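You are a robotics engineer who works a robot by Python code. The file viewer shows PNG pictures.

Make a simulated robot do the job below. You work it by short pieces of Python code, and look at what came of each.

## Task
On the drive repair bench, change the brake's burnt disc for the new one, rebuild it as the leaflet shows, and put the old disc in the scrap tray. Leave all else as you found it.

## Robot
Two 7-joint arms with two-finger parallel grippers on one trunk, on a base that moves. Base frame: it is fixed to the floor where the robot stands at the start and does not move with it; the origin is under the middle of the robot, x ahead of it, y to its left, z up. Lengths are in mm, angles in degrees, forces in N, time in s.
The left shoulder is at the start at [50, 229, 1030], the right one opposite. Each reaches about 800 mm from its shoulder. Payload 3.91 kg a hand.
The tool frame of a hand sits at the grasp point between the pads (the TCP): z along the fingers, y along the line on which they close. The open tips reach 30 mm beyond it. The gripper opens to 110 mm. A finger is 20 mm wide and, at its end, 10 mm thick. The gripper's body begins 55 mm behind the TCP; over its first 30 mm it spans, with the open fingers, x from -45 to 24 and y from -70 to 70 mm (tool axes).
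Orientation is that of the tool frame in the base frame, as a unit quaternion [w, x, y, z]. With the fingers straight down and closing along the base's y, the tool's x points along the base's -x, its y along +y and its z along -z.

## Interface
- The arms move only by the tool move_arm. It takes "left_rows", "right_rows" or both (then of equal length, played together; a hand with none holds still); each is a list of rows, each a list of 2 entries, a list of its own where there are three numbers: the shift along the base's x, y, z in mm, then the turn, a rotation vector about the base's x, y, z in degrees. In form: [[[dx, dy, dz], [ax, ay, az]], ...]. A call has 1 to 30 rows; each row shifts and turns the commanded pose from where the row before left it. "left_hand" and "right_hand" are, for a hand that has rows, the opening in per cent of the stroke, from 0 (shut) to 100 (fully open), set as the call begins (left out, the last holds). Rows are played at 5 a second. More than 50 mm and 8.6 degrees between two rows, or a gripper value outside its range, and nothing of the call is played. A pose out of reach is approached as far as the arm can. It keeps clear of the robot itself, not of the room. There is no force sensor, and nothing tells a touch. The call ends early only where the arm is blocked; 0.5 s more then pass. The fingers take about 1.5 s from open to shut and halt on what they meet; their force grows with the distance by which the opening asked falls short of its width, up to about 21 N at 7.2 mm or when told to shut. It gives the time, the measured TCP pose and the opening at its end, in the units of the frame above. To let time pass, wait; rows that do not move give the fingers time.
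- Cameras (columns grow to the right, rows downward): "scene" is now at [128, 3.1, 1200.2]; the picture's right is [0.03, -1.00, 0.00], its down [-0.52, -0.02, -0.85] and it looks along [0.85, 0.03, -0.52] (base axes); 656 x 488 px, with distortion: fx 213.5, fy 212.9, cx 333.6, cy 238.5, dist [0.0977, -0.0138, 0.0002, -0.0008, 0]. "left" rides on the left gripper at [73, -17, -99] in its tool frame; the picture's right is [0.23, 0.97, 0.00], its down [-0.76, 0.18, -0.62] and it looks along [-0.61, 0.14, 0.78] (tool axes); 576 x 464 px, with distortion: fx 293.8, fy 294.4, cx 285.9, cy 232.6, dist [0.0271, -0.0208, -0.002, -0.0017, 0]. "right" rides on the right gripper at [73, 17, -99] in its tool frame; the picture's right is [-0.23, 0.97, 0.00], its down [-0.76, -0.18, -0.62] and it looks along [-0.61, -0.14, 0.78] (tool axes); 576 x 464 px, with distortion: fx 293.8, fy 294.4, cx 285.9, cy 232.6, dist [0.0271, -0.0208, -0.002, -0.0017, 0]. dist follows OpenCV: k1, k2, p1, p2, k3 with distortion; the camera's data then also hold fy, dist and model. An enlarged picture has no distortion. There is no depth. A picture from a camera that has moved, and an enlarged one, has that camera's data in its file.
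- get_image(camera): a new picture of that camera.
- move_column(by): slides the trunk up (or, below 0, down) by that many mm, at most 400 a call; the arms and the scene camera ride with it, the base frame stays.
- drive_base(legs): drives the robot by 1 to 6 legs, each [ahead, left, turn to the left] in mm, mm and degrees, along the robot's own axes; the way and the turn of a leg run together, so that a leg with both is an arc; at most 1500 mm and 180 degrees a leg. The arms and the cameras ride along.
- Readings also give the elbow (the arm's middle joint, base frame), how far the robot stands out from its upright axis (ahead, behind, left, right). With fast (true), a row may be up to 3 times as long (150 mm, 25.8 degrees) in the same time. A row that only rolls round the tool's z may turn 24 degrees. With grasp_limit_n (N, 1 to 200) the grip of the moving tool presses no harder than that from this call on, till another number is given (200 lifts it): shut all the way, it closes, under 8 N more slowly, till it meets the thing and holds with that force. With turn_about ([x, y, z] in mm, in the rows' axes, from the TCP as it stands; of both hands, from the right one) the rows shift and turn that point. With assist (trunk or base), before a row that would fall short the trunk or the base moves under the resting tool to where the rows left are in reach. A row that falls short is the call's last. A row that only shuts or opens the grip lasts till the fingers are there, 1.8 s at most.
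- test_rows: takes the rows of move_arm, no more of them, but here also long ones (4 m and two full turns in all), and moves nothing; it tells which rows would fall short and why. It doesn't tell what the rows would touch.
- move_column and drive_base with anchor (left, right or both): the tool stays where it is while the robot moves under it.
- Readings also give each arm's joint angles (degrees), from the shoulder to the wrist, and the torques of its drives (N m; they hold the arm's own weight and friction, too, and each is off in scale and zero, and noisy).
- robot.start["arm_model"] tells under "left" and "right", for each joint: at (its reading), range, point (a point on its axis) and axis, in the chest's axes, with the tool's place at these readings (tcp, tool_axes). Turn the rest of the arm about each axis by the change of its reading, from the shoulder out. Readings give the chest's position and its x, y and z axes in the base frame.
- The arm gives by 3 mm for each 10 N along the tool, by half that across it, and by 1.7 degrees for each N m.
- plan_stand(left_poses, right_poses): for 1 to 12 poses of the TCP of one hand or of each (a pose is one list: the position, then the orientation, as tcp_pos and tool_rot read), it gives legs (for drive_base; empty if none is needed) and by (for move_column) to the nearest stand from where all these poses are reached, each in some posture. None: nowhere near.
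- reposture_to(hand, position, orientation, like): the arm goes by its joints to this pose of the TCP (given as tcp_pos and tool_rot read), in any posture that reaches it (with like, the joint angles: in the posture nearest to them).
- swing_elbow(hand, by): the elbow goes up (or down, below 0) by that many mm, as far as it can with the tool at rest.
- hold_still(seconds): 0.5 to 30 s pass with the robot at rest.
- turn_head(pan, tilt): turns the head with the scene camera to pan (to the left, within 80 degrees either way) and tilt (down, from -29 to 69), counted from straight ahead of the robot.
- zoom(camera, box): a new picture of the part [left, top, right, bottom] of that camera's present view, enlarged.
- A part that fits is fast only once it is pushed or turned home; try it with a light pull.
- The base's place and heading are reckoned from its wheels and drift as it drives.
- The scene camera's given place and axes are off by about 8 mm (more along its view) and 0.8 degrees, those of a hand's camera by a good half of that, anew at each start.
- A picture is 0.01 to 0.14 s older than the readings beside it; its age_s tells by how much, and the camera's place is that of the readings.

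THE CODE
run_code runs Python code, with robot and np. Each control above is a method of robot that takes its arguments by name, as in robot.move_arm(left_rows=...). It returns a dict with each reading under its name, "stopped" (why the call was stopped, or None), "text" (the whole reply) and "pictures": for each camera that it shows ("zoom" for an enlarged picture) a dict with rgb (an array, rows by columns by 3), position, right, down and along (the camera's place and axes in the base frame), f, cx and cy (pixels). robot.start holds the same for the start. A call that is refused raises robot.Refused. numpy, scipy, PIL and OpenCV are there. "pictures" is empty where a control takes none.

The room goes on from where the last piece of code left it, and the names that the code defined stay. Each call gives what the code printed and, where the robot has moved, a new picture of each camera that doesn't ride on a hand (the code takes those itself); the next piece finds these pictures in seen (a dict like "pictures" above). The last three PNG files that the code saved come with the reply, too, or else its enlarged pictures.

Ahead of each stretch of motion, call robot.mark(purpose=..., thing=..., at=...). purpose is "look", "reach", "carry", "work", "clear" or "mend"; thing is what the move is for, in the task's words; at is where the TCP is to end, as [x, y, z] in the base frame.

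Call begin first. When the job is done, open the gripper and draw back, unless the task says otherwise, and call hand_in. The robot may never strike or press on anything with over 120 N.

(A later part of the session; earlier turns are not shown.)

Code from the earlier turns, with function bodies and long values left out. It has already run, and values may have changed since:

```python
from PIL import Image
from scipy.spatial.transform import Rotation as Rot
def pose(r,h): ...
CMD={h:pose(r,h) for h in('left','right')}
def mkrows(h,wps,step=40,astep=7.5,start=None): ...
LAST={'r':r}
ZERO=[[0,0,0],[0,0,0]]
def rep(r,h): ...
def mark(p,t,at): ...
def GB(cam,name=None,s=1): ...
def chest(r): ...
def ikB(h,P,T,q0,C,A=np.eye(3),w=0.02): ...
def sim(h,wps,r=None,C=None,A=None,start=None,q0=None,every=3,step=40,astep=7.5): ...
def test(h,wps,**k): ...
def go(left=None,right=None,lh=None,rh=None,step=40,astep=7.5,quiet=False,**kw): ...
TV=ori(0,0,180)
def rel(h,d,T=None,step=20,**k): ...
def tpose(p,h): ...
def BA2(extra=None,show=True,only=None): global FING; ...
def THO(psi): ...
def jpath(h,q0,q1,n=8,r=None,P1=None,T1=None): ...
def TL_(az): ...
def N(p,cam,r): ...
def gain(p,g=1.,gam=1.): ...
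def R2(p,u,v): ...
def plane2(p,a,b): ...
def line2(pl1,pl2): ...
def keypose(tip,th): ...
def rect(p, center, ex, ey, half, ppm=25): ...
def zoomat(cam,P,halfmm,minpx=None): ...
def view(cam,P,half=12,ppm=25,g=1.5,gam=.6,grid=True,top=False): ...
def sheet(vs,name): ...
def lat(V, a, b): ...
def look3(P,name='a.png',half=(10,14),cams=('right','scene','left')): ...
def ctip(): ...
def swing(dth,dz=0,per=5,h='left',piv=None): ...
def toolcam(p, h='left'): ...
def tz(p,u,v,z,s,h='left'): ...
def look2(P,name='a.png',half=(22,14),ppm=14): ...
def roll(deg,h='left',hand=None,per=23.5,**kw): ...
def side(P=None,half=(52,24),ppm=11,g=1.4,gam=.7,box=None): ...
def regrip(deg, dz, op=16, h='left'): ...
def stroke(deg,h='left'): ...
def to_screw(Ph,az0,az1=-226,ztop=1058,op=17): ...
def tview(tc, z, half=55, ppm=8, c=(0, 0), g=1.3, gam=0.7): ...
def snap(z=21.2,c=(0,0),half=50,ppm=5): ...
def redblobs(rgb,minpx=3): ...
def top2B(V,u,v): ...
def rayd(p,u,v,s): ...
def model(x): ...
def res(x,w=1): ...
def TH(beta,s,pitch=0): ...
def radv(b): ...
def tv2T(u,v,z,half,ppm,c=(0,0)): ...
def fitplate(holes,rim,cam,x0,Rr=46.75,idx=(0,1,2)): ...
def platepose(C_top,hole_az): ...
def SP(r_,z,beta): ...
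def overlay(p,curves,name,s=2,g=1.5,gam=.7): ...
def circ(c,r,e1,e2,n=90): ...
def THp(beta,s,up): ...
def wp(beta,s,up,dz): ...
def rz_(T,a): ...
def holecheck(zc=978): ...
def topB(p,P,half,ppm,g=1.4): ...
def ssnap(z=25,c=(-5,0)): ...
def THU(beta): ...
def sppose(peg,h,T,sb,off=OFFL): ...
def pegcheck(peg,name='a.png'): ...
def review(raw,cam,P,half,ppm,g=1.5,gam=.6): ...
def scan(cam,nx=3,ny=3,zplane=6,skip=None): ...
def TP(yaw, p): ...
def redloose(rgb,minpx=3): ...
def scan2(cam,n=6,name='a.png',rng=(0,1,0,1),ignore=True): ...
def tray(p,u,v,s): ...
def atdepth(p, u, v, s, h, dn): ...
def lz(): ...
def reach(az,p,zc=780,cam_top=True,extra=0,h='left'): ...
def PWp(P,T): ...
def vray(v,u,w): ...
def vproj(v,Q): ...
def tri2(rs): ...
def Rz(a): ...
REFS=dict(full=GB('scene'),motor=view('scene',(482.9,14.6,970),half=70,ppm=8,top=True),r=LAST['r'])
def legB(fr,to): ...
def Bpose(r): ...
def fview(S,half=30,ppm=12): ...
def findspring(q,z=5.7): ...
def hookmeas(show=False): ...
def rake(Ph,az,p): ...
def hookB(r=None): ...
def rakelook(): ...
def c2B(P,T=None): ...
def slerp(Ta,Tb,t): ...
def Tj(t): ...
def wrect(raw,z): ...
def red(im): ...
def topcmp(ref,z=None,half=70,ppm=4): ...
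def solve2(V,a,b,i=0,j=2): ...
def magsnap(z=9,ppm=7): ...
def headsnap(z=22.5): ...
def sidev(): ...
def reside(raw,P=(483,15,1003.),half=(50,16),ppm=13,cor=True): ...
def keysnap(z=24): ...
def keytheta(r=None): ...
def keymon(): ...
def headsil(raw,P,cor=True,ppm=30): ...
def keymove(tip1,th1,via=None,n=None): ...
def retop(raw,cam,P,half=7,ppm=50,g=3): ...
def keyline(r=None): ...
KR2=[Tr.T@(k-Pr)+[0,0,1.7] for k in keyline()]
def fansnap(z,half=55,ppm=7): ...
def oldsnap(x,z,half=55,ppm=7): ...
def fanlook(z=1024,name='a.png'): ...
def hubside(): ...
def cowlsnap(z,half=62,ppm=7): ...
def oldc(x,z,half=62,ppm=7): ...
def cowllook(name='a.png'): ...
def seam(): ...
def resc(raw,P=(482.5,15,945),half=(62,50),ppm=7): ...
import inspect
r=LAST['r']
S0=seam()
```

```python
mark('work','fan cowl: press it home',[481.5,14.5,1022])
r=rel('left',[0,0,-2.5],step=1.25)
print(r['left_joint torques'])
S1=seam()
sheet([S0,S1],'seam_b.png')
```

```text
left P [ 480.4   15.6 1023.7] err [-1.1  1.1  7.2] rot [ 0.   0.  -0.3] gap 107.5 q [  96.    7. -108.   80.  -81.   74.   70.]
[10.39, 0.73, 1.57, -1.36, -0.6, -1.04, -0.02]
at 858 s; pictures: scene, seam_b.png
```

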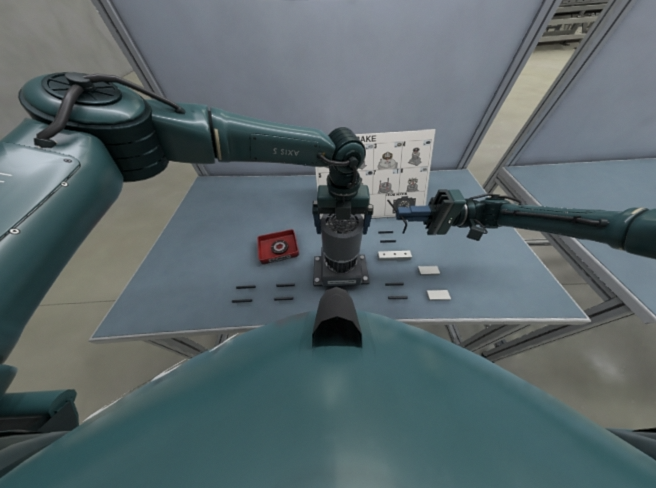

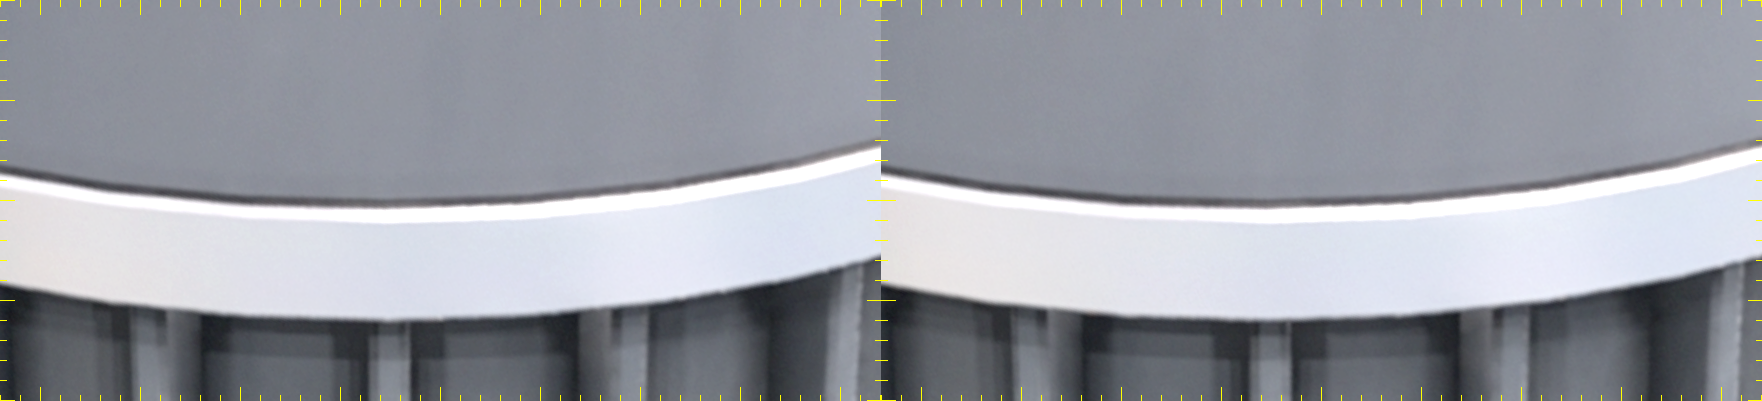

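```python
mark('work','fan cowl: light pull check',[481.5,14.5,1025])
r=go(left=[(np.array([481.5,14.5,1026.5]),TV,3.4)])
print(r['left_joint torques'])
S2=seam()
sheet([S1,S2],'seam_c.png')
```

```text
left P [ 480.4   15.6 1023.7] err [-1.1  1.1 -2.8] rot [ 0.   0.  -0.3] gap 107.5 q [  96.    7. -108.   80.  -81.   74.   70.]
[18.95, 2.15, 5.38, -1.9, -0.23, -0.21, -0.06]
at 859 s; pictures: scene, seam_c.png
```

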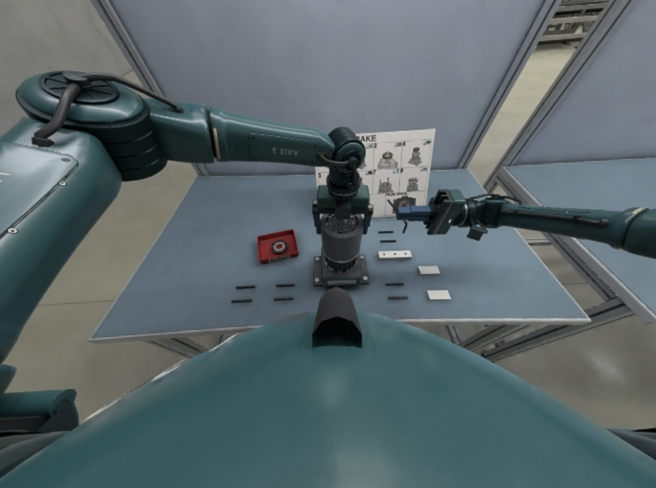

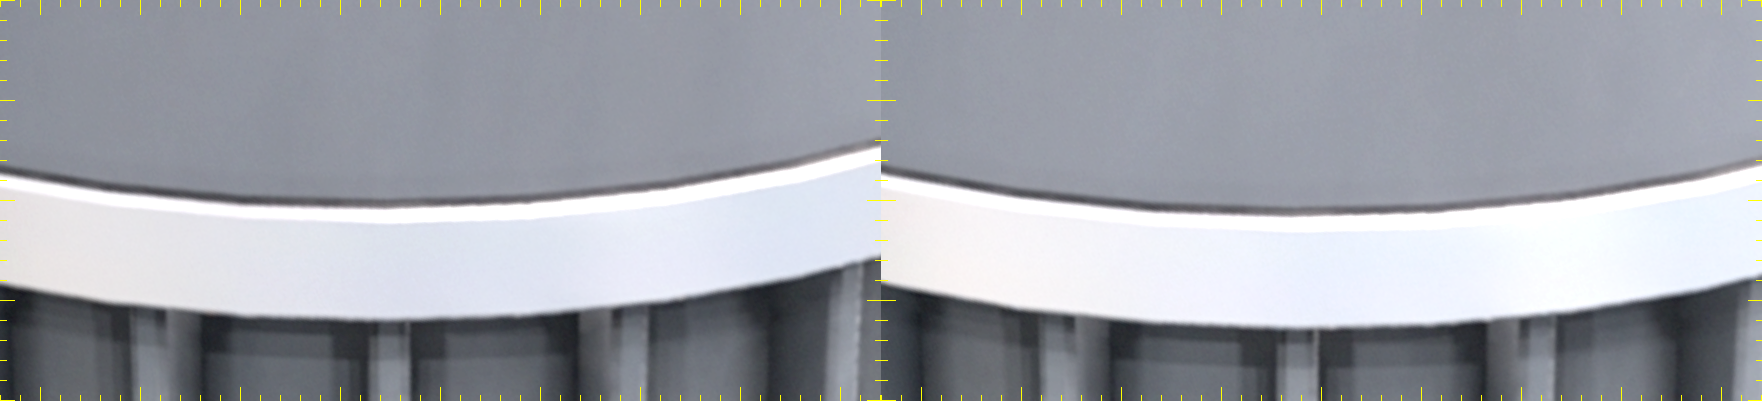

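```python
mark('clear','fan cowl',[481.5,15,1085])
r=go(left=[(np.array([481.5,14.8,1024.8]),TV,1.0)],lh=100)
print(r['left_finger_gap'],r['left_joint torques'])
r=go(left=[(np.array([481.5,14.8,1036]),TV,6)],lh=100)
print(r['left_joint torques'])
S3=seam()
sheet([S2,S3],'seam_d.png')
```

```text
left P [ 482.6   16.  1023.9] err [ 1.1  1.2 -0.9] rot [ 0.   0.  -0.2] gap 110.2 q [  96.    7. -108.   80.  -81.   74.   70.]
110.2 [16.42, 1.21, 4.34, -0.63, 0.08, -0.08, 0.14]
left P [ 480.1   13.6 1034.9] err [-1.4 -1.2 -1.1] rot [-0.1  0.1 -0.3] gap 110.2 q [  97.    7. -107.   80.  -80.   75.   70.]
[17.21, 1.41, 4.89, -0.47, 0.16, 0.06, 0.0]
at 860 s; pictures: scene, seam_d.png
```

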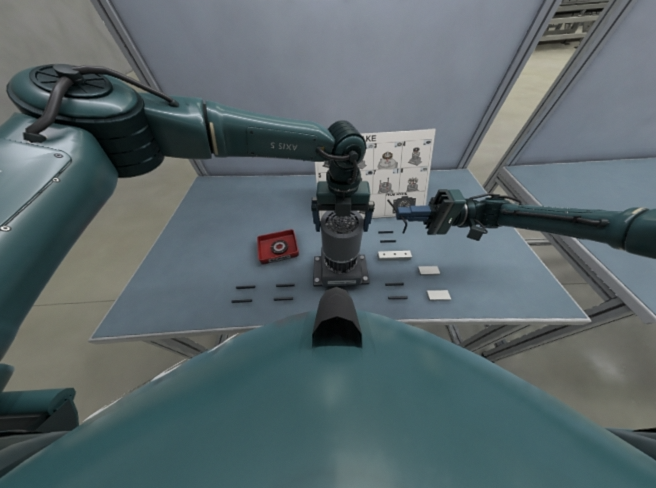

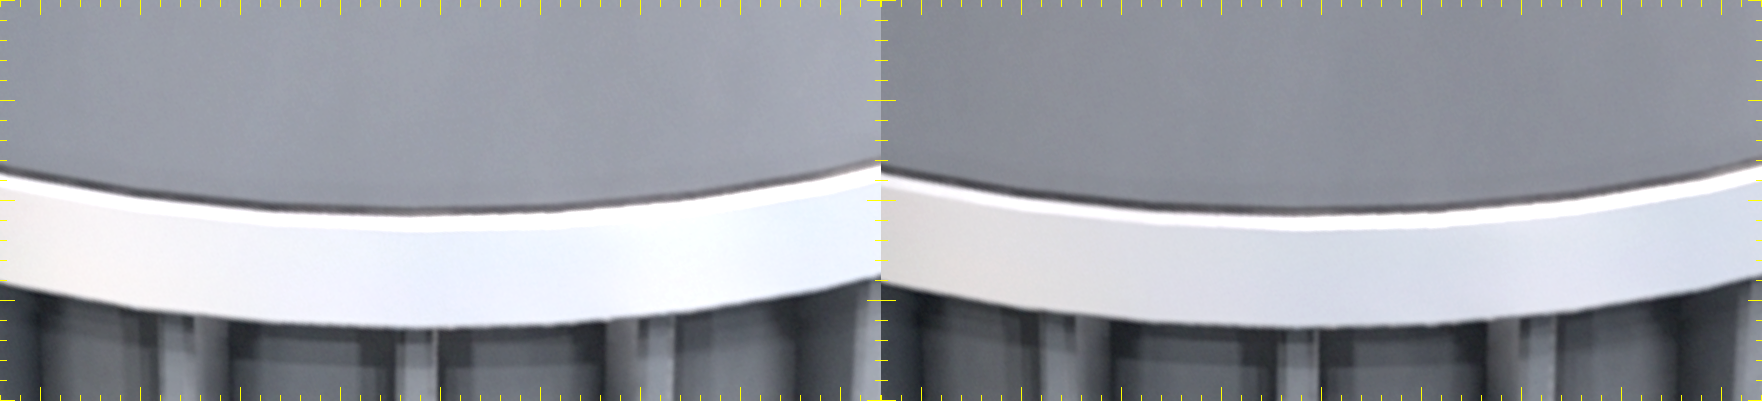

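```python
print(KR2)
wl=[(np.array([481.5,14.8,1075]),TV,12),(np.array([470,50,1095]),TV,30),(np.array([390,240,1095]),TV,40)]
print(test('left',wl))
```

```text
[array([ 33.8, -32.6,  13.7]), array([33.8,  0.4, 13.6]), array([-48.9,   0.4,  43.7])]
every row is in reach
None
at 860 s; pictures: scene
```

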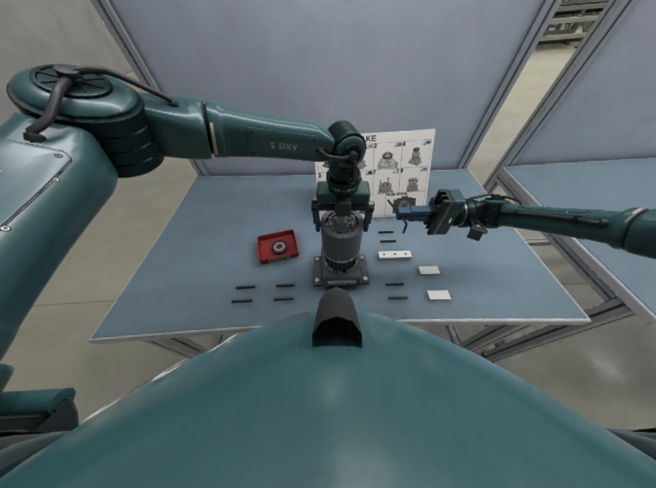

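```python
a,b=topcmp(REFS['key'],z=810,half=80,ppm=5)
print(REFS['key']['P'])
sheet([a,b],'keyref.png')
TK=TP(2.7,-20)
PK=np.array([482.5,-287,811])-TK@KR2[1]
print('PK',PK,[ (PK+TK@k).round(1) for k in KR2])
r=LAST['r'];C,A=chest(r);q0=np.array(r['right_joint angles'])
for qs in ([69,34,-101,50,-76,103,16],q0):
    for dz in (40,0):
        print(ikB('right',PK+[0,0,dz],TK,np.array(qs,float),C,A))
print([ (j['range']) for j in robot.start['arm_model']['right']['joints']] if 'joints' in robot.start['arm_model']['right'] else robot.start['arm_model']['right'].keys())
```

```text
[ 450. -270.  808.]
PK [ 455.4 -287.9  835.3] [array([ 480.9, -254. ,  810.9]), array([ 482.5, -287. ,  811. ]), array([ 394.6, -291.2,  810.9])]
(array([ 70.3,  45.4, -98.9,  72.8, -87.9,  82. ,  25.1]), np.float64(0.010006198424306183))
(array([  66.5,   41.8, -100.1,   66.3,  -88.1,   77.9,   22.4]), np.float64(0.00915807893070037))
(array([  88.2,   39.1, -131.7,   72.8,  -66.7,   67.3,   21.7]), np.float64(0.01855828333332936))
(array([  83. ,   35.3, -133.2,   66.3,  -64.4,   63.5,   18.7]), np.float64(0.020190949222938334))
dict_keys(['at', 'range', 'point', 'axis', 'slides', 'tcp', 'tool_axes'])
at 860 s; pictures: keyref.png
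```

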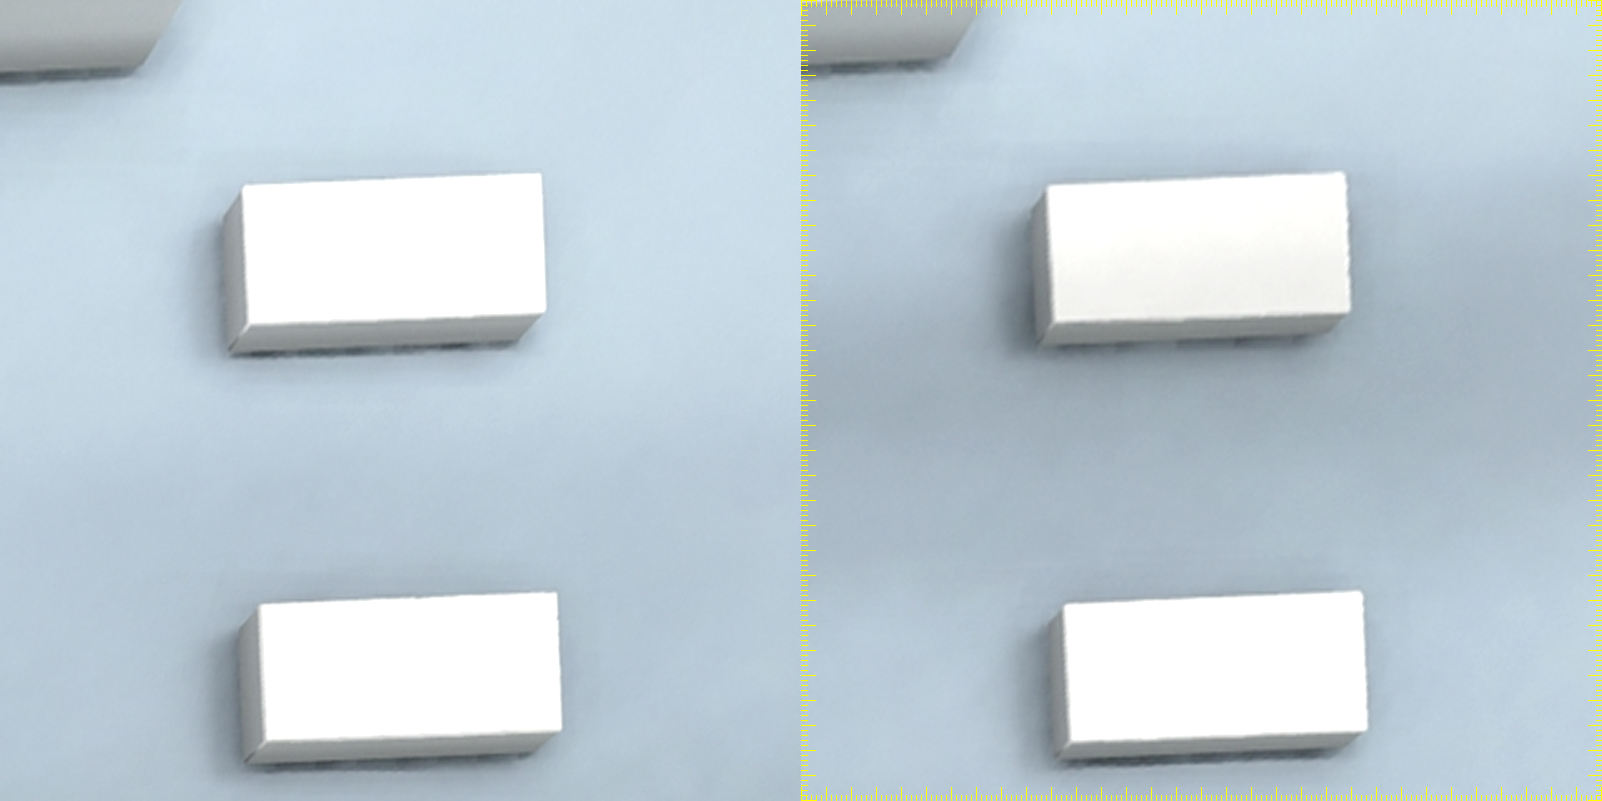

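```python
PH=PK+[0,0,35]
print(np.degrees(Rot.from_matrix(TK@CMD['right'][1].T).as_rotvec()))
wr=[(np.array([480,-215,1030.]),slerp(CMD['right'][1],TK,.25)),(np.array([458,-280,960.]),slerp(CMD['right'][1],TK,.8)),(PH,TK)]
sim('right',wr,every=2)
test('right',wr)
print(robot.start['arm_model']['right']['range'])
rows,_=mkrows('right',wr);print(len(rows)); rows,_=mkrows('left',wl);print(len(rows))
```

```text
[  23.5 -117.   118. ]
0 [ 497. -161. 1038.] [  73.   49. -109.   67.   11.   78.  141.] e 0.0 elb [ 270. -418. 1199.] wr [ 513. -350. 1036.]
2 [ 490. -183. 1035.] [  72.   44. -108.   55.    6.   93.  133.] e 0.0 elb [ 286. -398. 1190.] wr [ 539. -366. 1032.]
4 [ 483. -204. 1032.] [  72.   38. -108.   43.    1.  108.  123.] e 0.0 elb [ 302. -374. 1182.] wr [ 563. -377. 1033.]
6 [ 478. -220. 1025.] [  75.   34. -118.   37.   -0.  115.  108.] e 7.7 elb [ 316. -357. 1190.] wr [ 577. -377. 1042.]
8 [ 475. -230. 1014.] [  81.   31. -132.   38.    0.  115.   90.] e 18.9 elb [ 328. -346. 1211.] wr [ 585. -368. 1056.]
10 [ 472. -240. 1003.] [  85.   26. -146.   37.    0.  115.   71.] e 21.6 elb [ 341. -325. 1226.] wr [ 595. -354. 1067.]
12 [ 468. -250.  992.] [  85.   24. -147.   35.   -9.  115.   57.] e 15.9 elb [ 347. -313. 1227.] wr [ 605. -339. 1075.]
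14 [ 465. -260.  982.] [  84.   21. -147.   31.  -17.  115.   43.] e 3.6 elb [ 350. -300. 1222.] wr [ 613. -325. 1077.]
16 [ 461. -270.  971.] [  89.   24. -147.   41.  -25.  105.   34.] e 0.0 elb [ 349. -311. 1246.] wr [ 605. -314. 1087.]
18 [ 458. -280.  960.] [  95.   27. -147.   54.  -33.   93.   28.] e 0.0 elb [ 342. -330. 1274.] wr [ 585. -304. 1099.]
20 [ 457. -283.  924.] [  95.   29. -147.   62.  -40.   80.   22.] e 0.0 elb [ 338. -338. 1276.] wr [ 563. -293. 1082.]
22 [ 456. -286.  888.] [  95.   31. -147.   69.  -49.   66.   18.] e 0.0 elb [ 332. -349. 1274.] wr [ 535. -286. 1061.]
23 [ 455. -288.  870.] [  94.   33. -147.   72.  -53.   60.   17.] e 0.0 elb [ 329. -355. 1270.] wr [ 520. -285. 1049.]
right hand would fall short: row 2, 3 (row 2: joint 6 at its end (1 is at the shoulder); short by 97.0 mm and 91.0 degrees; another posture of the arm reaches the last pose; with assist the robot looks for a place from which the rows are in reach)
[[-66.0, 170.0], [-23.0, 147.0], [-147.0, 147.0], [2.0, 144.0], [-164.0, 164.0], [-115.0, 115.0], [-172.0, 172.0]]
24
12
at 860 s; pictures: scene
```

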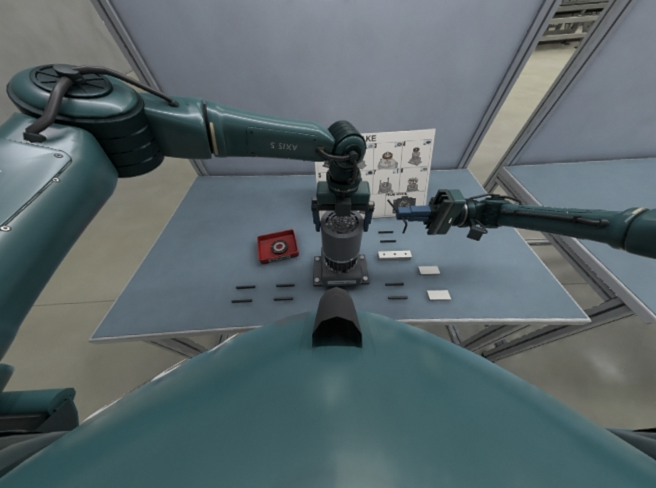

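```python
q1,_=ikB('right',PH,TK,np.array([72,45,-102,73,-85,80,24.]),C,A)
jp=jpath('right',q0,q1,6,P1=PH,T1=TK)
for P,T in jp: print(P.round(),T[:,2].round(2),T[:,0].round(2))
# own positions
ts=np.linspace(0,1,7)[1:]
P0=CMD['right'][0]
wr=[]
for t,(P,T) in zip(ts,jp):
    xy=P0[:2]+(PH[:2]-P0[:2])*min(1,t*1.3); z=P0[2]+(PH[2]-P0[2])*t
    wr.append((np.array([xy[0],xy[1],z]),T))
sim('right',wr,every=2)
test('right',wr)
rows,_=mkrows('right',wr);print(len(rows))
```

```text
[ 470. -148. 1004.] [-0.2  1.  -0.2] [-0.9 -0.2 -0.4]
[ 447. -158.  967.] [-0.3  0.9 -0.4] [-0.5 -0.5 -0.7]
[ 433. -181.  932.] [-0.4  0.7 -0.6] [-0.  -0.7 -0.8]
[ 429. -212.  902.] [-0.5  0.5 -0.8] [ 0.5 -0.6 -0.7]
[ 437. -249.  881.] [-0.4  0.2 -0.9] [ 0.8 -0.3 -0.5]
[ 455. -288.  870.] [-0.3 -0.  -0.9] [ 0.9  0.  -0.3]
0 [ 498. -156. 1034.] [  74.   50. -109.   70.   10.   72.  141.] e 0.0 elb [ 266. -423. 1204.] wr [ 506. -346. 1041.]
2 [ 494. -168. 1023.] [  75.   49. -110.   67.    4.   76.  133.] e 0.0 elb [ 271. -419. 1204.] wr [ 517. -355. 1044.]
4 [ 490. -180. 1012.] [  75.   48. -110.   64.   -2.   79.  124.] e 0.0 elb [ 273. -417. 1206.] wr [ 524. -363. 1049.]
6 [ 486. -192. 1000.] [  76.   47. -110.   60.   -7.   83.  115.] e 0.0 elb [ 279. -411. 1206.] wr [ 534. -368. 1052.]
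8 [ 483. -204.  989.] [  76.   46. -110.   58.  -13.   85.  106.] e 0.0 elb [ 282. -408. 1207.] wr [ 540. -372. 1057.]
10 [ 478. -217.  976.] [  77.   45. -111.   57.  -20.   87.   95.] e 0.0 elb [ 286. -405. 1209.] wr [ 546. -373. 1061.]
12 [ 473. -232.  962.] [  78.   45. -111.   56.  -27.   87.   83.] e 0.0 elb [ 288. -402. 1211.] wr [ 550. -373. 1065.]
14 [ 469. -247.  948.] [  78.   44. -112.   56.  -34.   87.   71.] e 0.0 elb [ 290. -401. 1214.] wr [ 551. -369. 1068.]
16 [ 464. -262.  934.] [  79.   45. -113.   58.  -41.   86.   59.] e 0.0 elb [ 290. -402. 1217.] wr [ 549. -364. 1070.]
18 [ 460. -274.  920.] [  80.   45. -114.   60.  -48.   83.   49.] e 0.0 elb [ 290. -402. 1219.] wr [ 546. -354. 1069.]
20 [ 457. -283.  906.] [  81.   45. -116.   64.  -56.   80.   40.] e 0.0 elb [ 291. -402. 1222.] wr [ 541. -340. 1067.]
22 [ 455. -288.  891.] [  81.   44. -117.   67.  -63.   77.   32.] e 0.0 elb [ 294. -399. 1223.] wr [ 534. -321. 1061.]
24 [ 455. -288.  877.] [  82.   42. -120.   70.  -71.   74.   26.] e 0.0 elb [ 299. -393. 1224.] wr [ 526. -296. 1053.]
25 [ 455. -288.  870.] [  82.   42. -121.   72.  -75.   72.   23.] e 0.0 elb [ 301. -391. 1224.] wr [ 520. -285. 1049.]
every row is in reach
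26
at 860 s; pictures: scene
```

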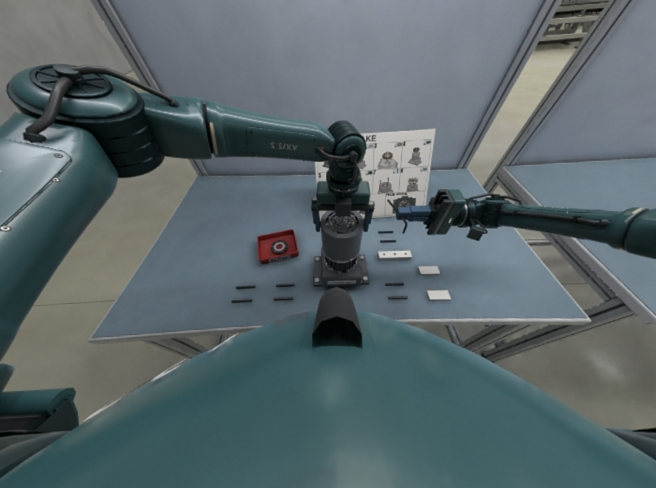

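```python
mark('clear','fan cowl',[390,240,1095])
r=go(left=wl,lh=100)
S4=seam()
sheet([S3,S4],'seam_e.png')
V=cowllook('cowl_e.png')
```

```text
left P [ 387.8  241.  1093.7] err [-2.2  1.  -1.3] rot [-0.1 -0.2 -0.3] gap 110.2 q [ 109.   54. -110.  122.  -82.   81.   64.]
at 863 s; pictures: scene, seam_e.png, cowl_e.png
```

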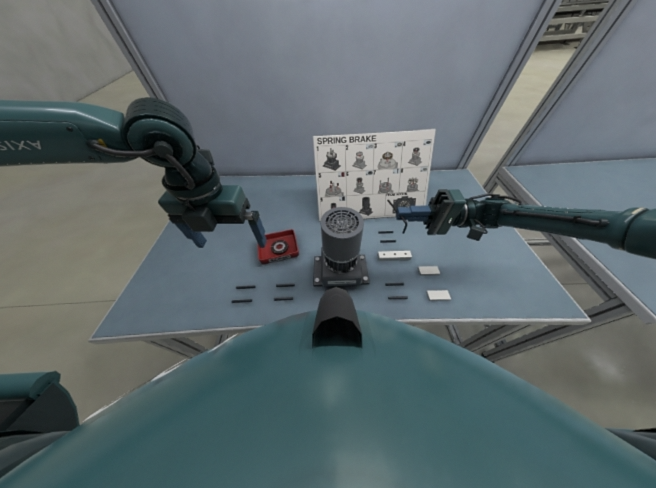

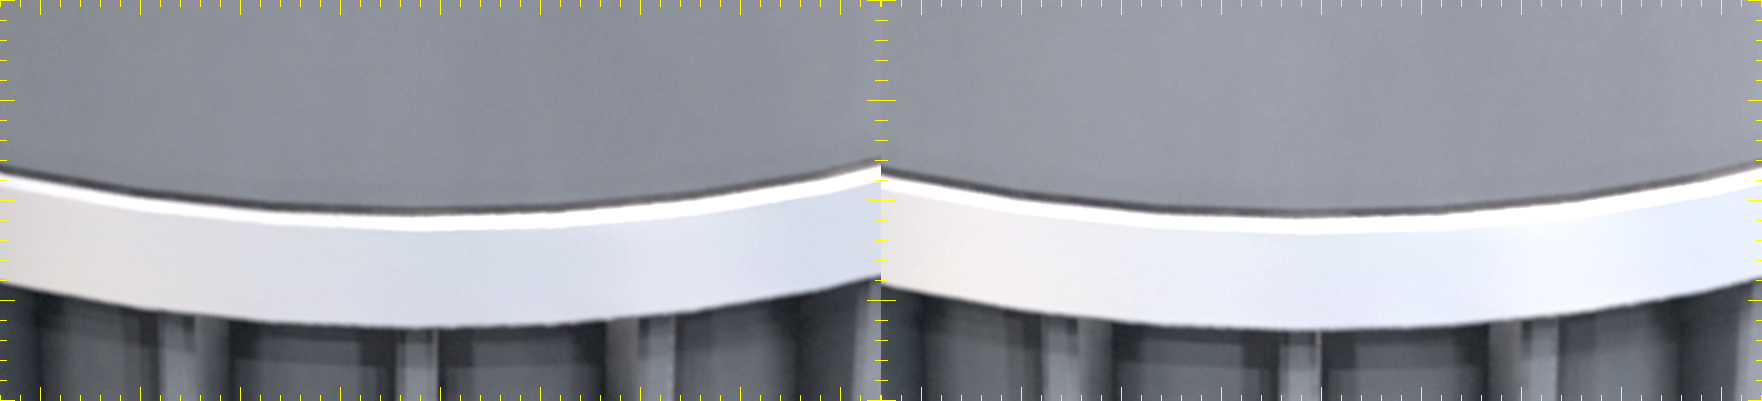

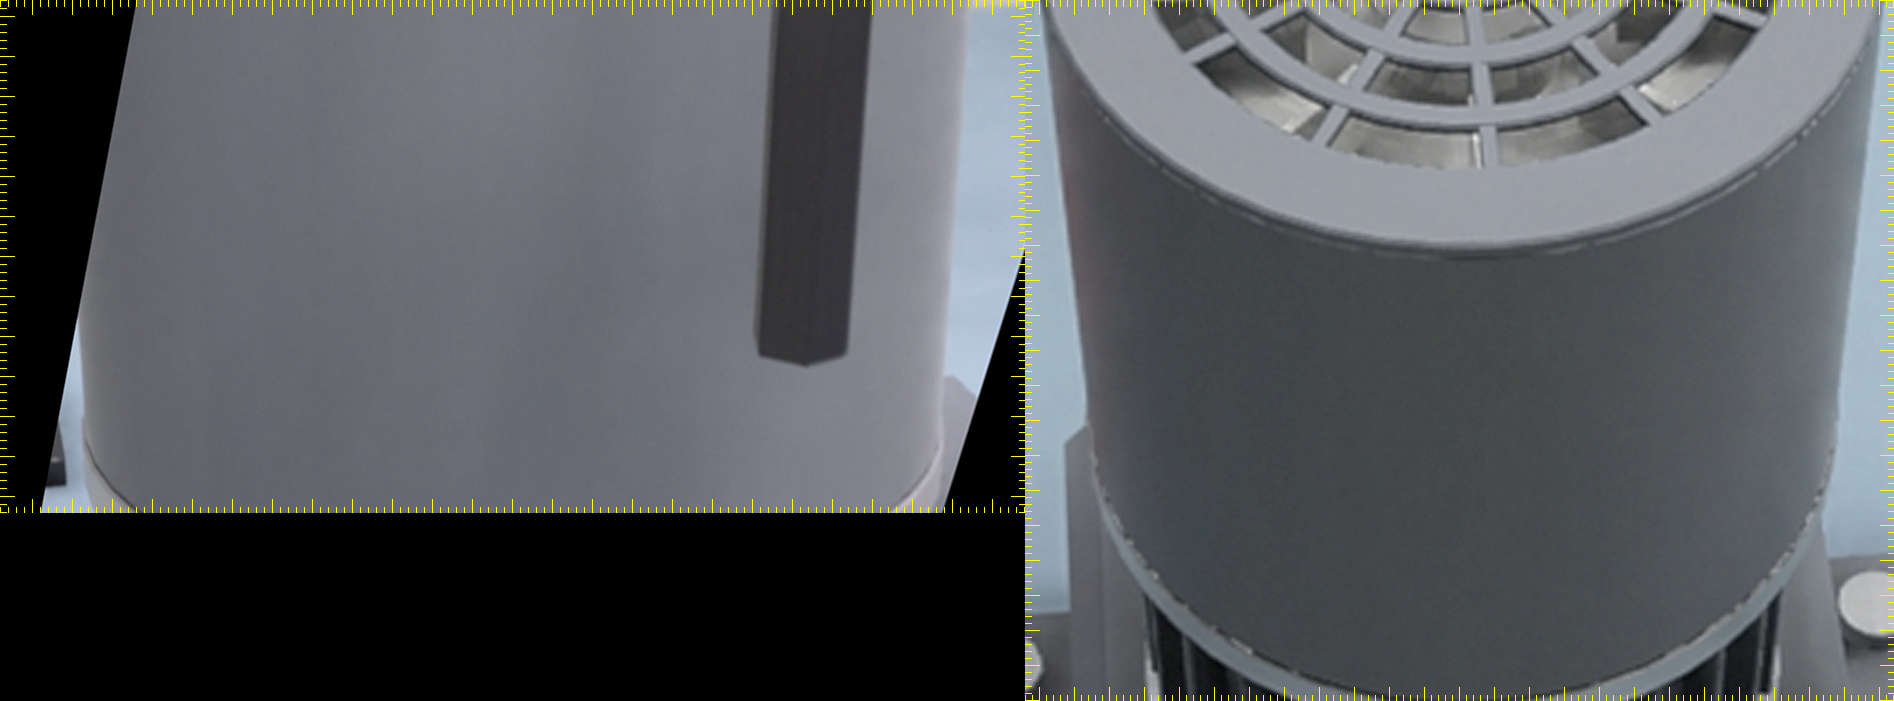

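```python
z=robot.zoom(camera='scene',box=[305,122,445,226])
Image.fromarray(z['pictures']['zoom']['rgb']).resize((1312,976),Image.LANCZOS).save('leaf_end.png')
import os,glob
print([f for f in sorted(glob.glob('*.png'),key=os.path.getmtime) if 'leaf' in f.lower()][:30])
```

```text
['leaf_end.png']
at 863 s; pictures: leaf_end.png
```

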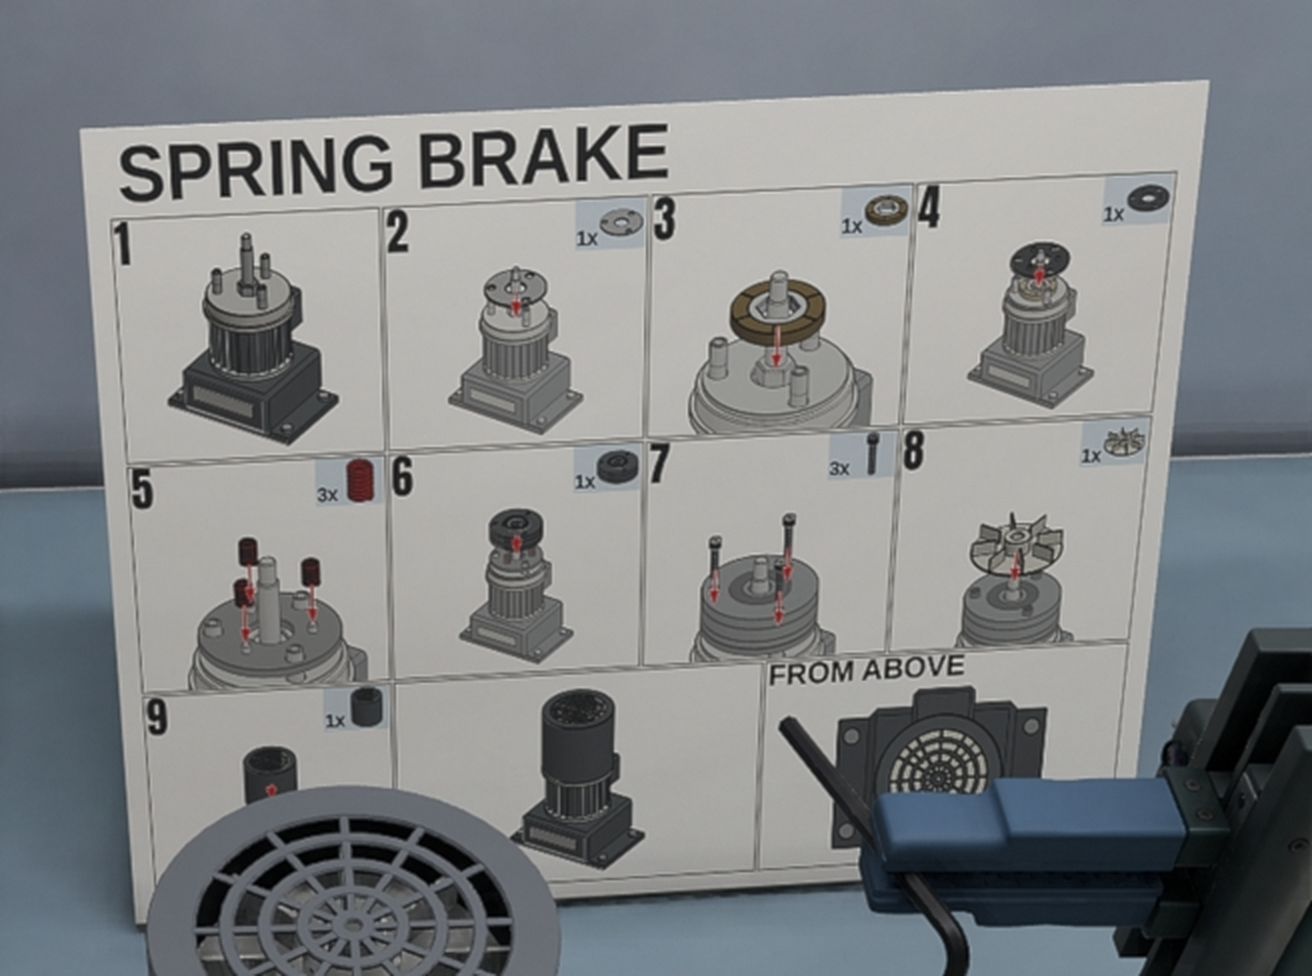

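```python
mark('carry','hex key',PK)
r=go(right=wr)
p=GB('right','right_h.png',2)
Pn,Tn=pose(r,'right');print([(Pn+Tn@k).round(1) for k in KR2])
V=[view('scene',[440,-280,830],(75,75),ppm=6,g=1.2,gam=.8)];sheet(V,'sc_h.png')
```

```text
right P [ 456.5 -288.6  869.1] err [ 1.1 -0.7 -1.2] rot [-0.1  0.2  0.1] gap 5.2 q [  82.   42. -121.   72.  -74.   72.   23.]
[array([ 481.9, -254.7,  844.5]), array([ 483.5, -287.6,  844.7]), array([ 395.6, -292.1,  845. ])]
at 869 s; pictures: scene, right_h.png, sc_h.png
```

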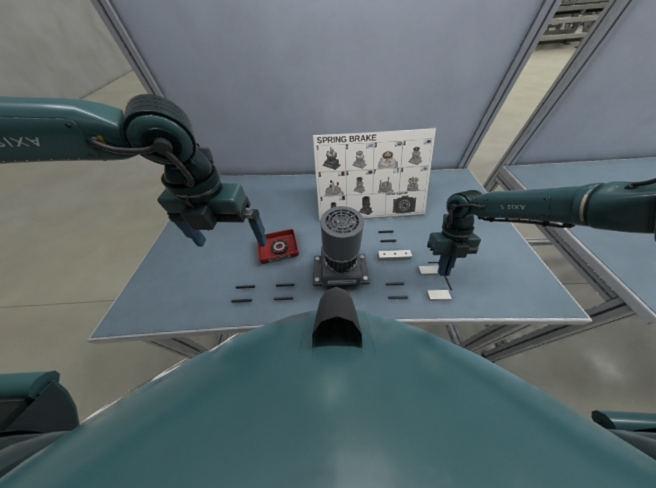

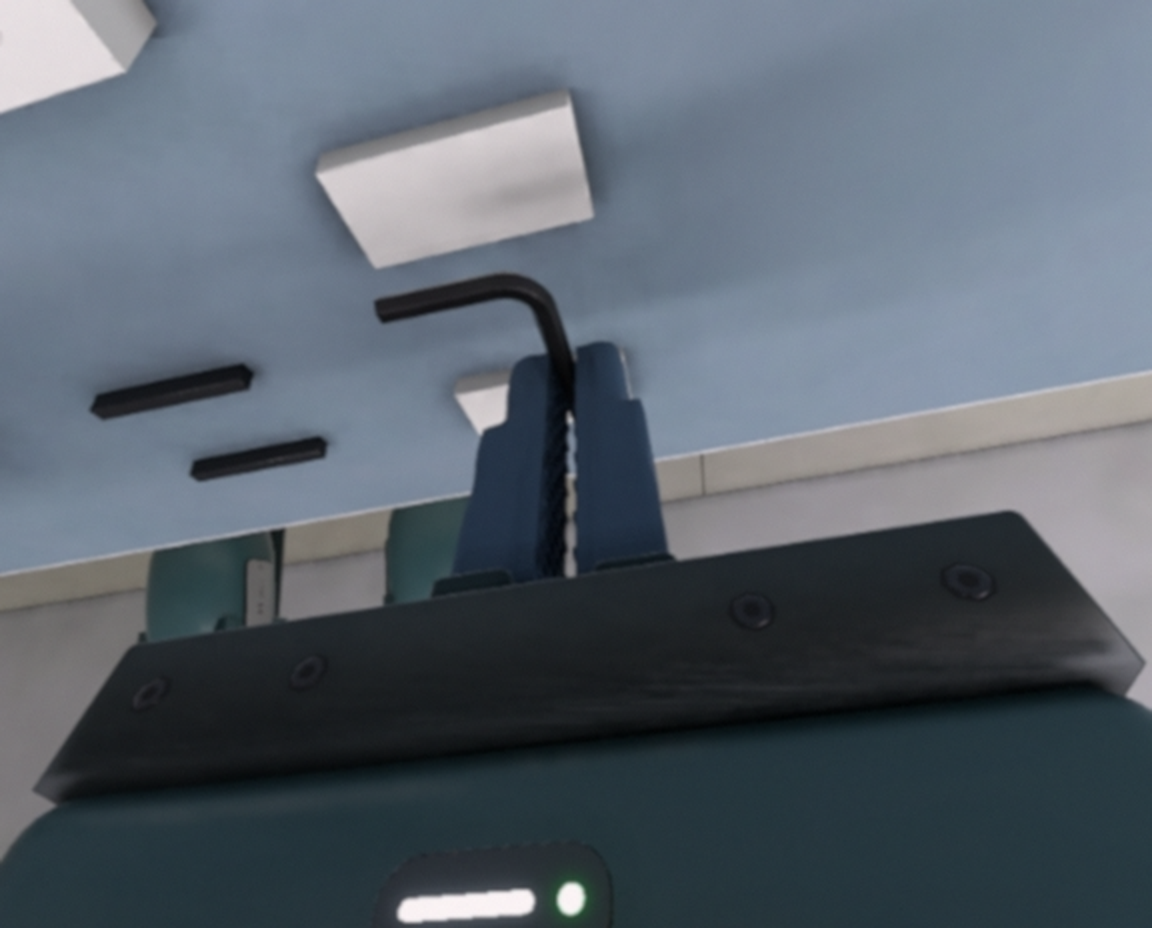

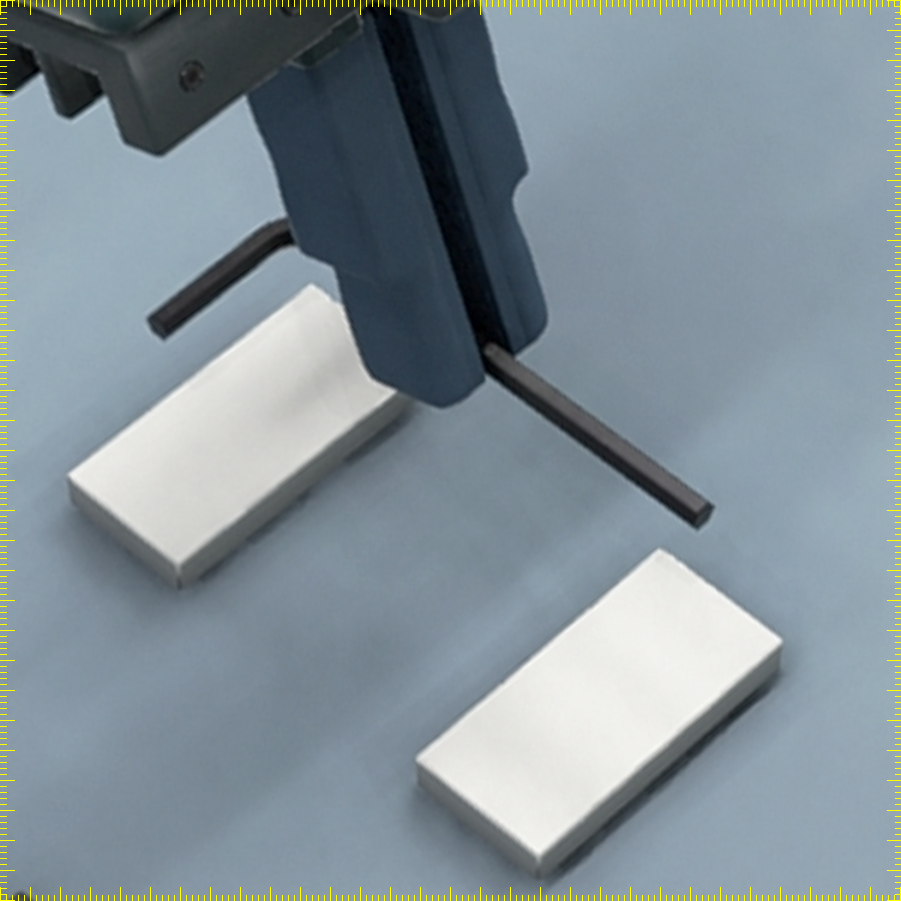

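```python
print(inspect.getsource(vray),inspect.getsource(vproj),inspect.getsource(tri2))
VS=V[0]
VR=view('right',[482,-270,822],(42,42),ppm=10,g=1.2,gam=.9);sheet([VR],'vr.png')
```

```text
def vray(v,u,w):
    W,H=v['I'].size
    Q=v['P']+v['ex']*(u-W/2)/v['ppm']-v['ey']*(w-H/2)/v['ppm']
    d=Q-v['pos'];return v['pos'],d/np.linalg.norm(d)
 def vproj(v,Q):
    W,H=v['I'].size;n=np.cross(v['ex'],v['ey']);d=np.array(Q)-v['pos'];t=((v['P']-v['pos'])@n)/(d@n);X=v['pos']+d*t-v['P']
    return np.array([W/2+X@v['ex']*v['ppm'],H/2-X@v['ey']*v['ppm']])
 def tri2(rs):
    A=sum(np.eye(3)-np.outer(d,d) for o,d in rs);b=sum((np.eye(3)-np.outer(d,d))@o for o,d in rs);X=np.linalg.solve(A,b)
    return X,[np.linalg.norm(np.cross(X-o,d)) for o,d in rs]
at 869 s; pictures: vr.png
```

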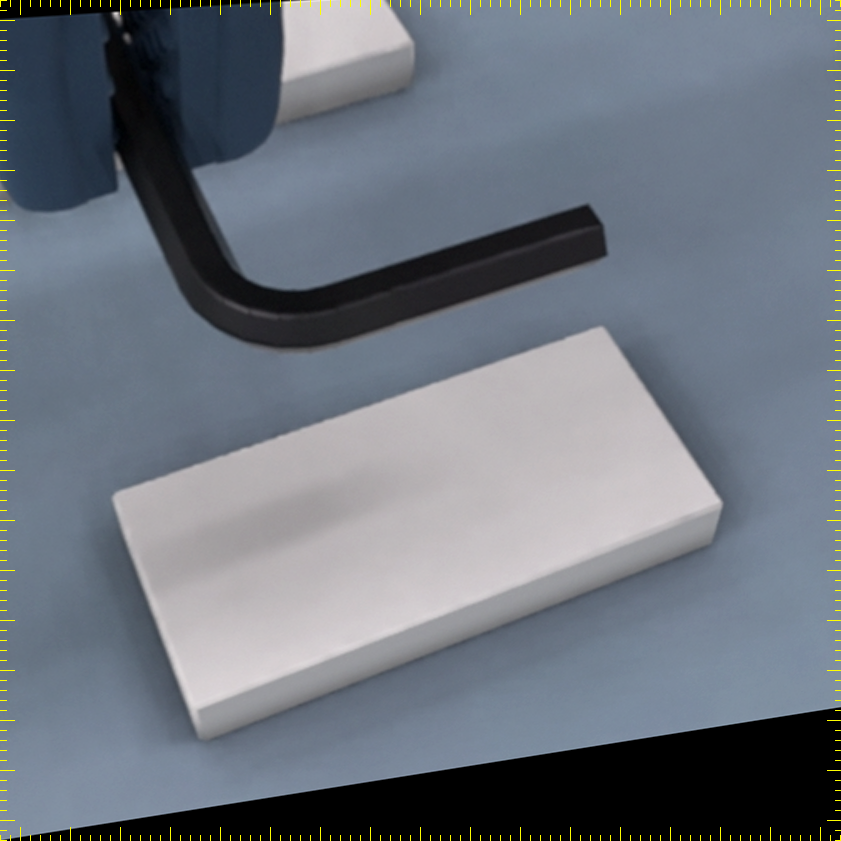

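```python
prs={'far-left top':((69,479),(722,502)),'near-left top':((180,564),(603,325)),'far-right top':((313,284),(197,709)),'far-left bottom':((72,503),(712,544)),'key tip':((156,328),(599,230))}
for k,(a,b) in prs.items(): print(k,tri2([vray(VS,*a),vray(VR,*b)]))
def atz(v,u,w,z):
    o,d=vray(v,u,w);return o+d*(z-o[2])/d[2]
for z in (808,810):
    print(z,[atz(VR,*c,z).round(1) for c in [(722,502),(603,325),(197,709),(112,495),(414,44)]])
    print(z,[atz(VS,*c,z).round(1) for c in [(69,479),(180,564),(313,284),(417,762),(660,548),(783,641),(539,859)]])
print('free end by scene at z=845',atz(VS,706,516,845),'tip',atz(VS,156,328,844.5))
```

```text
far-left top (array([ 493.6, -239.9,  807.6]), [np.float64(0.27306441980005747), np.float64(0.2730644198000103)])
near-left top (array([ 466.5, -241.4,  808.1]), [np.float64(0.37577397821468245), np.float64(0.37577397821470143)])
far-right top (array([ 496.8, -299.6,  807.7]), [np.float64(0.4743000440697244), np.float64(0.4743000440696966)])
far-left bottom (array([ 494.1, -240.2,  800. ]), [np.float64(0.38734978822989724), np.float64(0.387349788229984)])
key tip (array([ 484. , -254. ,  845.1]), [np.float64(0.30188812869485293), np.float64(0.30188812869487286)])
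808 [array([ 494. , -239.9,  808. ]), array([ 466.7, -241. ,  808. ]), array([ 497.2, -299.2,  808. ]), array([ 469.5, -300.8,  808. ]), array([ 410.5, -243.3,  808. ])]
808 [array([ 493.2, -240. ,  808. ]), array([ 466.4, -241.8,  808. ]), array([ 496.5, -299.9,  808. ]), array([ 409.3, -243.2,  808. ]), array([ 412.6, -303.1,  808. ]), array([ 384.8, -304.2,  808. ]), array([ 382.1, -244.6,  808. ])]
810 [array([ 495.1, -240.9,  810. ]), array([ 468.2, -242. ,  810. ]), array([ 498.2, -299.3,  810. ]), array([ 471. , -300.8,  810. ]), array([ 412.9, -244.2,  810. ])]
810 [array([ 491.9, -239.1,  810. ]), array([ 465.2, -240.9,  810. ]), array([ 495.2, -298.8,  810. ]), array([ 408.3, -242.3,  810. ]), array([ 411.6, -302. ,  810. ]), array([ 383.9, -303.1,  810. ]), array([ 381.2, -243.6,  810. ])]
free end by scene at z=845 [ 393.6 -292.5  845. ] tip [ 484.2 -254.6  844.5]
at 869 s; pictures: none, as the robot has not moved
```

```python
Pc=CMD['right'][0]
r=go(right=[(Pc+[-1.5,0,-26],TK,14),(Pc+[-1.5,0,-34.3],TK,4.5)])
print(r['right_joint torques'])
Pn,Tn=pose(r,'right');print([(Pn+Tn@k).round(1) for k in KR2])
VS=view('scene',[440,-280,815],(70,70),ppm=6,g=1.2,gam=.8)
VR=view('right',[482,-270,811],(42,42),ppm=10,g=1.2,gam=.9);sheet([VS,VR],'vr.png')
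```

```text
right P [ 454.3 -288.9  836.1] err [ 0.4 -1.   0.1] rot [-0.   0.2 -0. ] gap 5.2 q [  78.   39. -121.   66.  -74.   70.   21.]
[12.07, 1.38, 4.36, -1.41, 0.37, 0.38, -0.09]
[array([ 479.7, -255.1,  811.6]), array([ 481.3, -288. ,  811.7]), array([ 393.4, -292.2,  812. ])]
at 870 s; pictures: scene, vr.png
```

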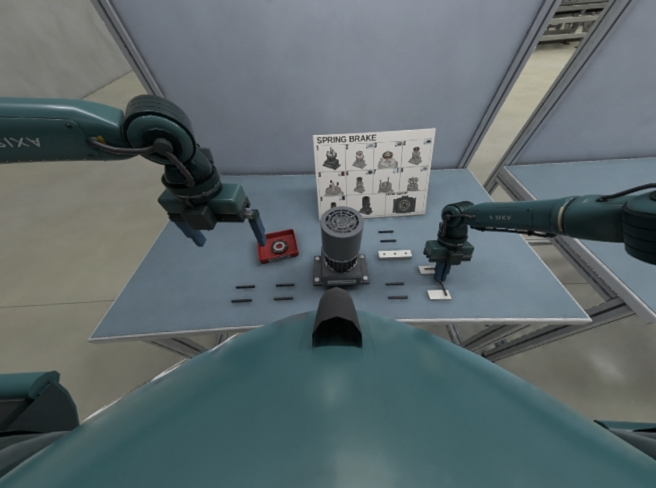

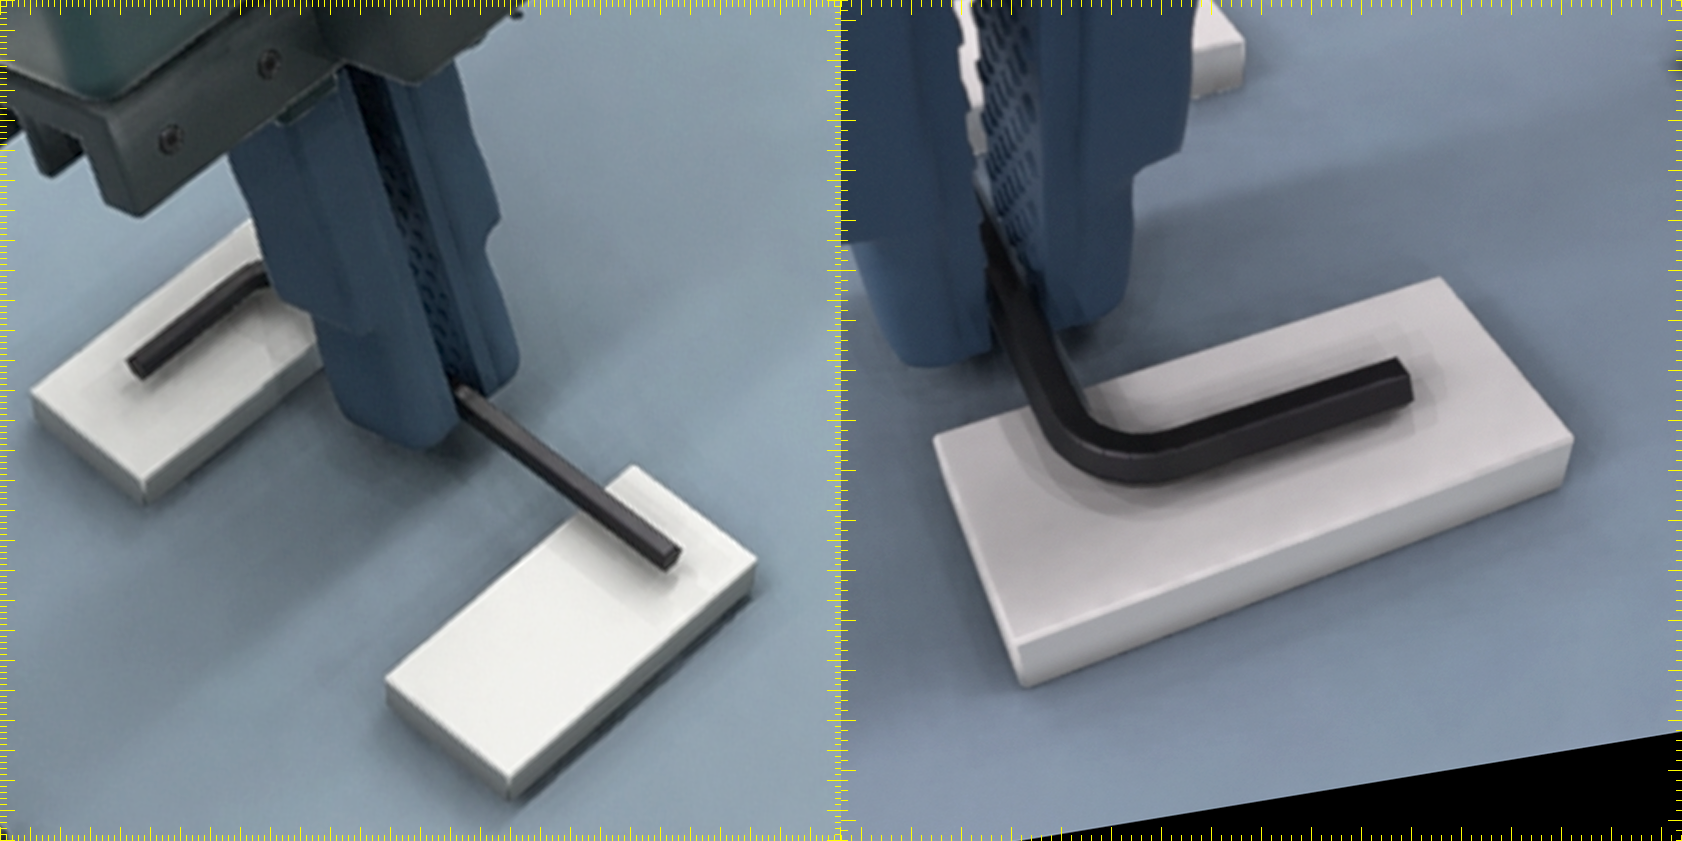

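```python
r=rel('right',[0,0,-1.6],step=1.6)
mark('clear','hex key',[420,-300,1010])
r=robot.move_arm(right_rows=[ZERO],right_hand=22);LAST['r']=r;print(r['right_finger_gap'])
Pc=CMD['right'][0]
r=go(right=[(Pc+[6,0,40],TK,20)],rh=22)
VS=view('scene',[440,-280,815],(70,70),ppm=6,g=1.2,gam=.8)
VR=view('right',[470,-270,811],(42,42),ppm=10,g=1.2,gam=.9);sheet([VS,VR],'vr.png')
wend=[(np.array([420,-300,1010.]),TP(2.7,-5),40)]
test('right',wend)
```

```text
right P [ 456.3 -288.8  834.5] err [ 2.4 -0.9  0.1] rot [-0.   0.2 -0. ] gap 5.2 q [  78.   39. -121.   66.  -74.   69.   21.]
23.9
right P [ 461.6 -287.1  873.4] err [ 1.6  0.8 -1. ] rot [-0.   0.1 -0. ] gap 23.9 q [  82.   41. -120.   71.  -74.   73.   23.]
every row is in reach
at 872 s; pictures: scene, vr.png
```

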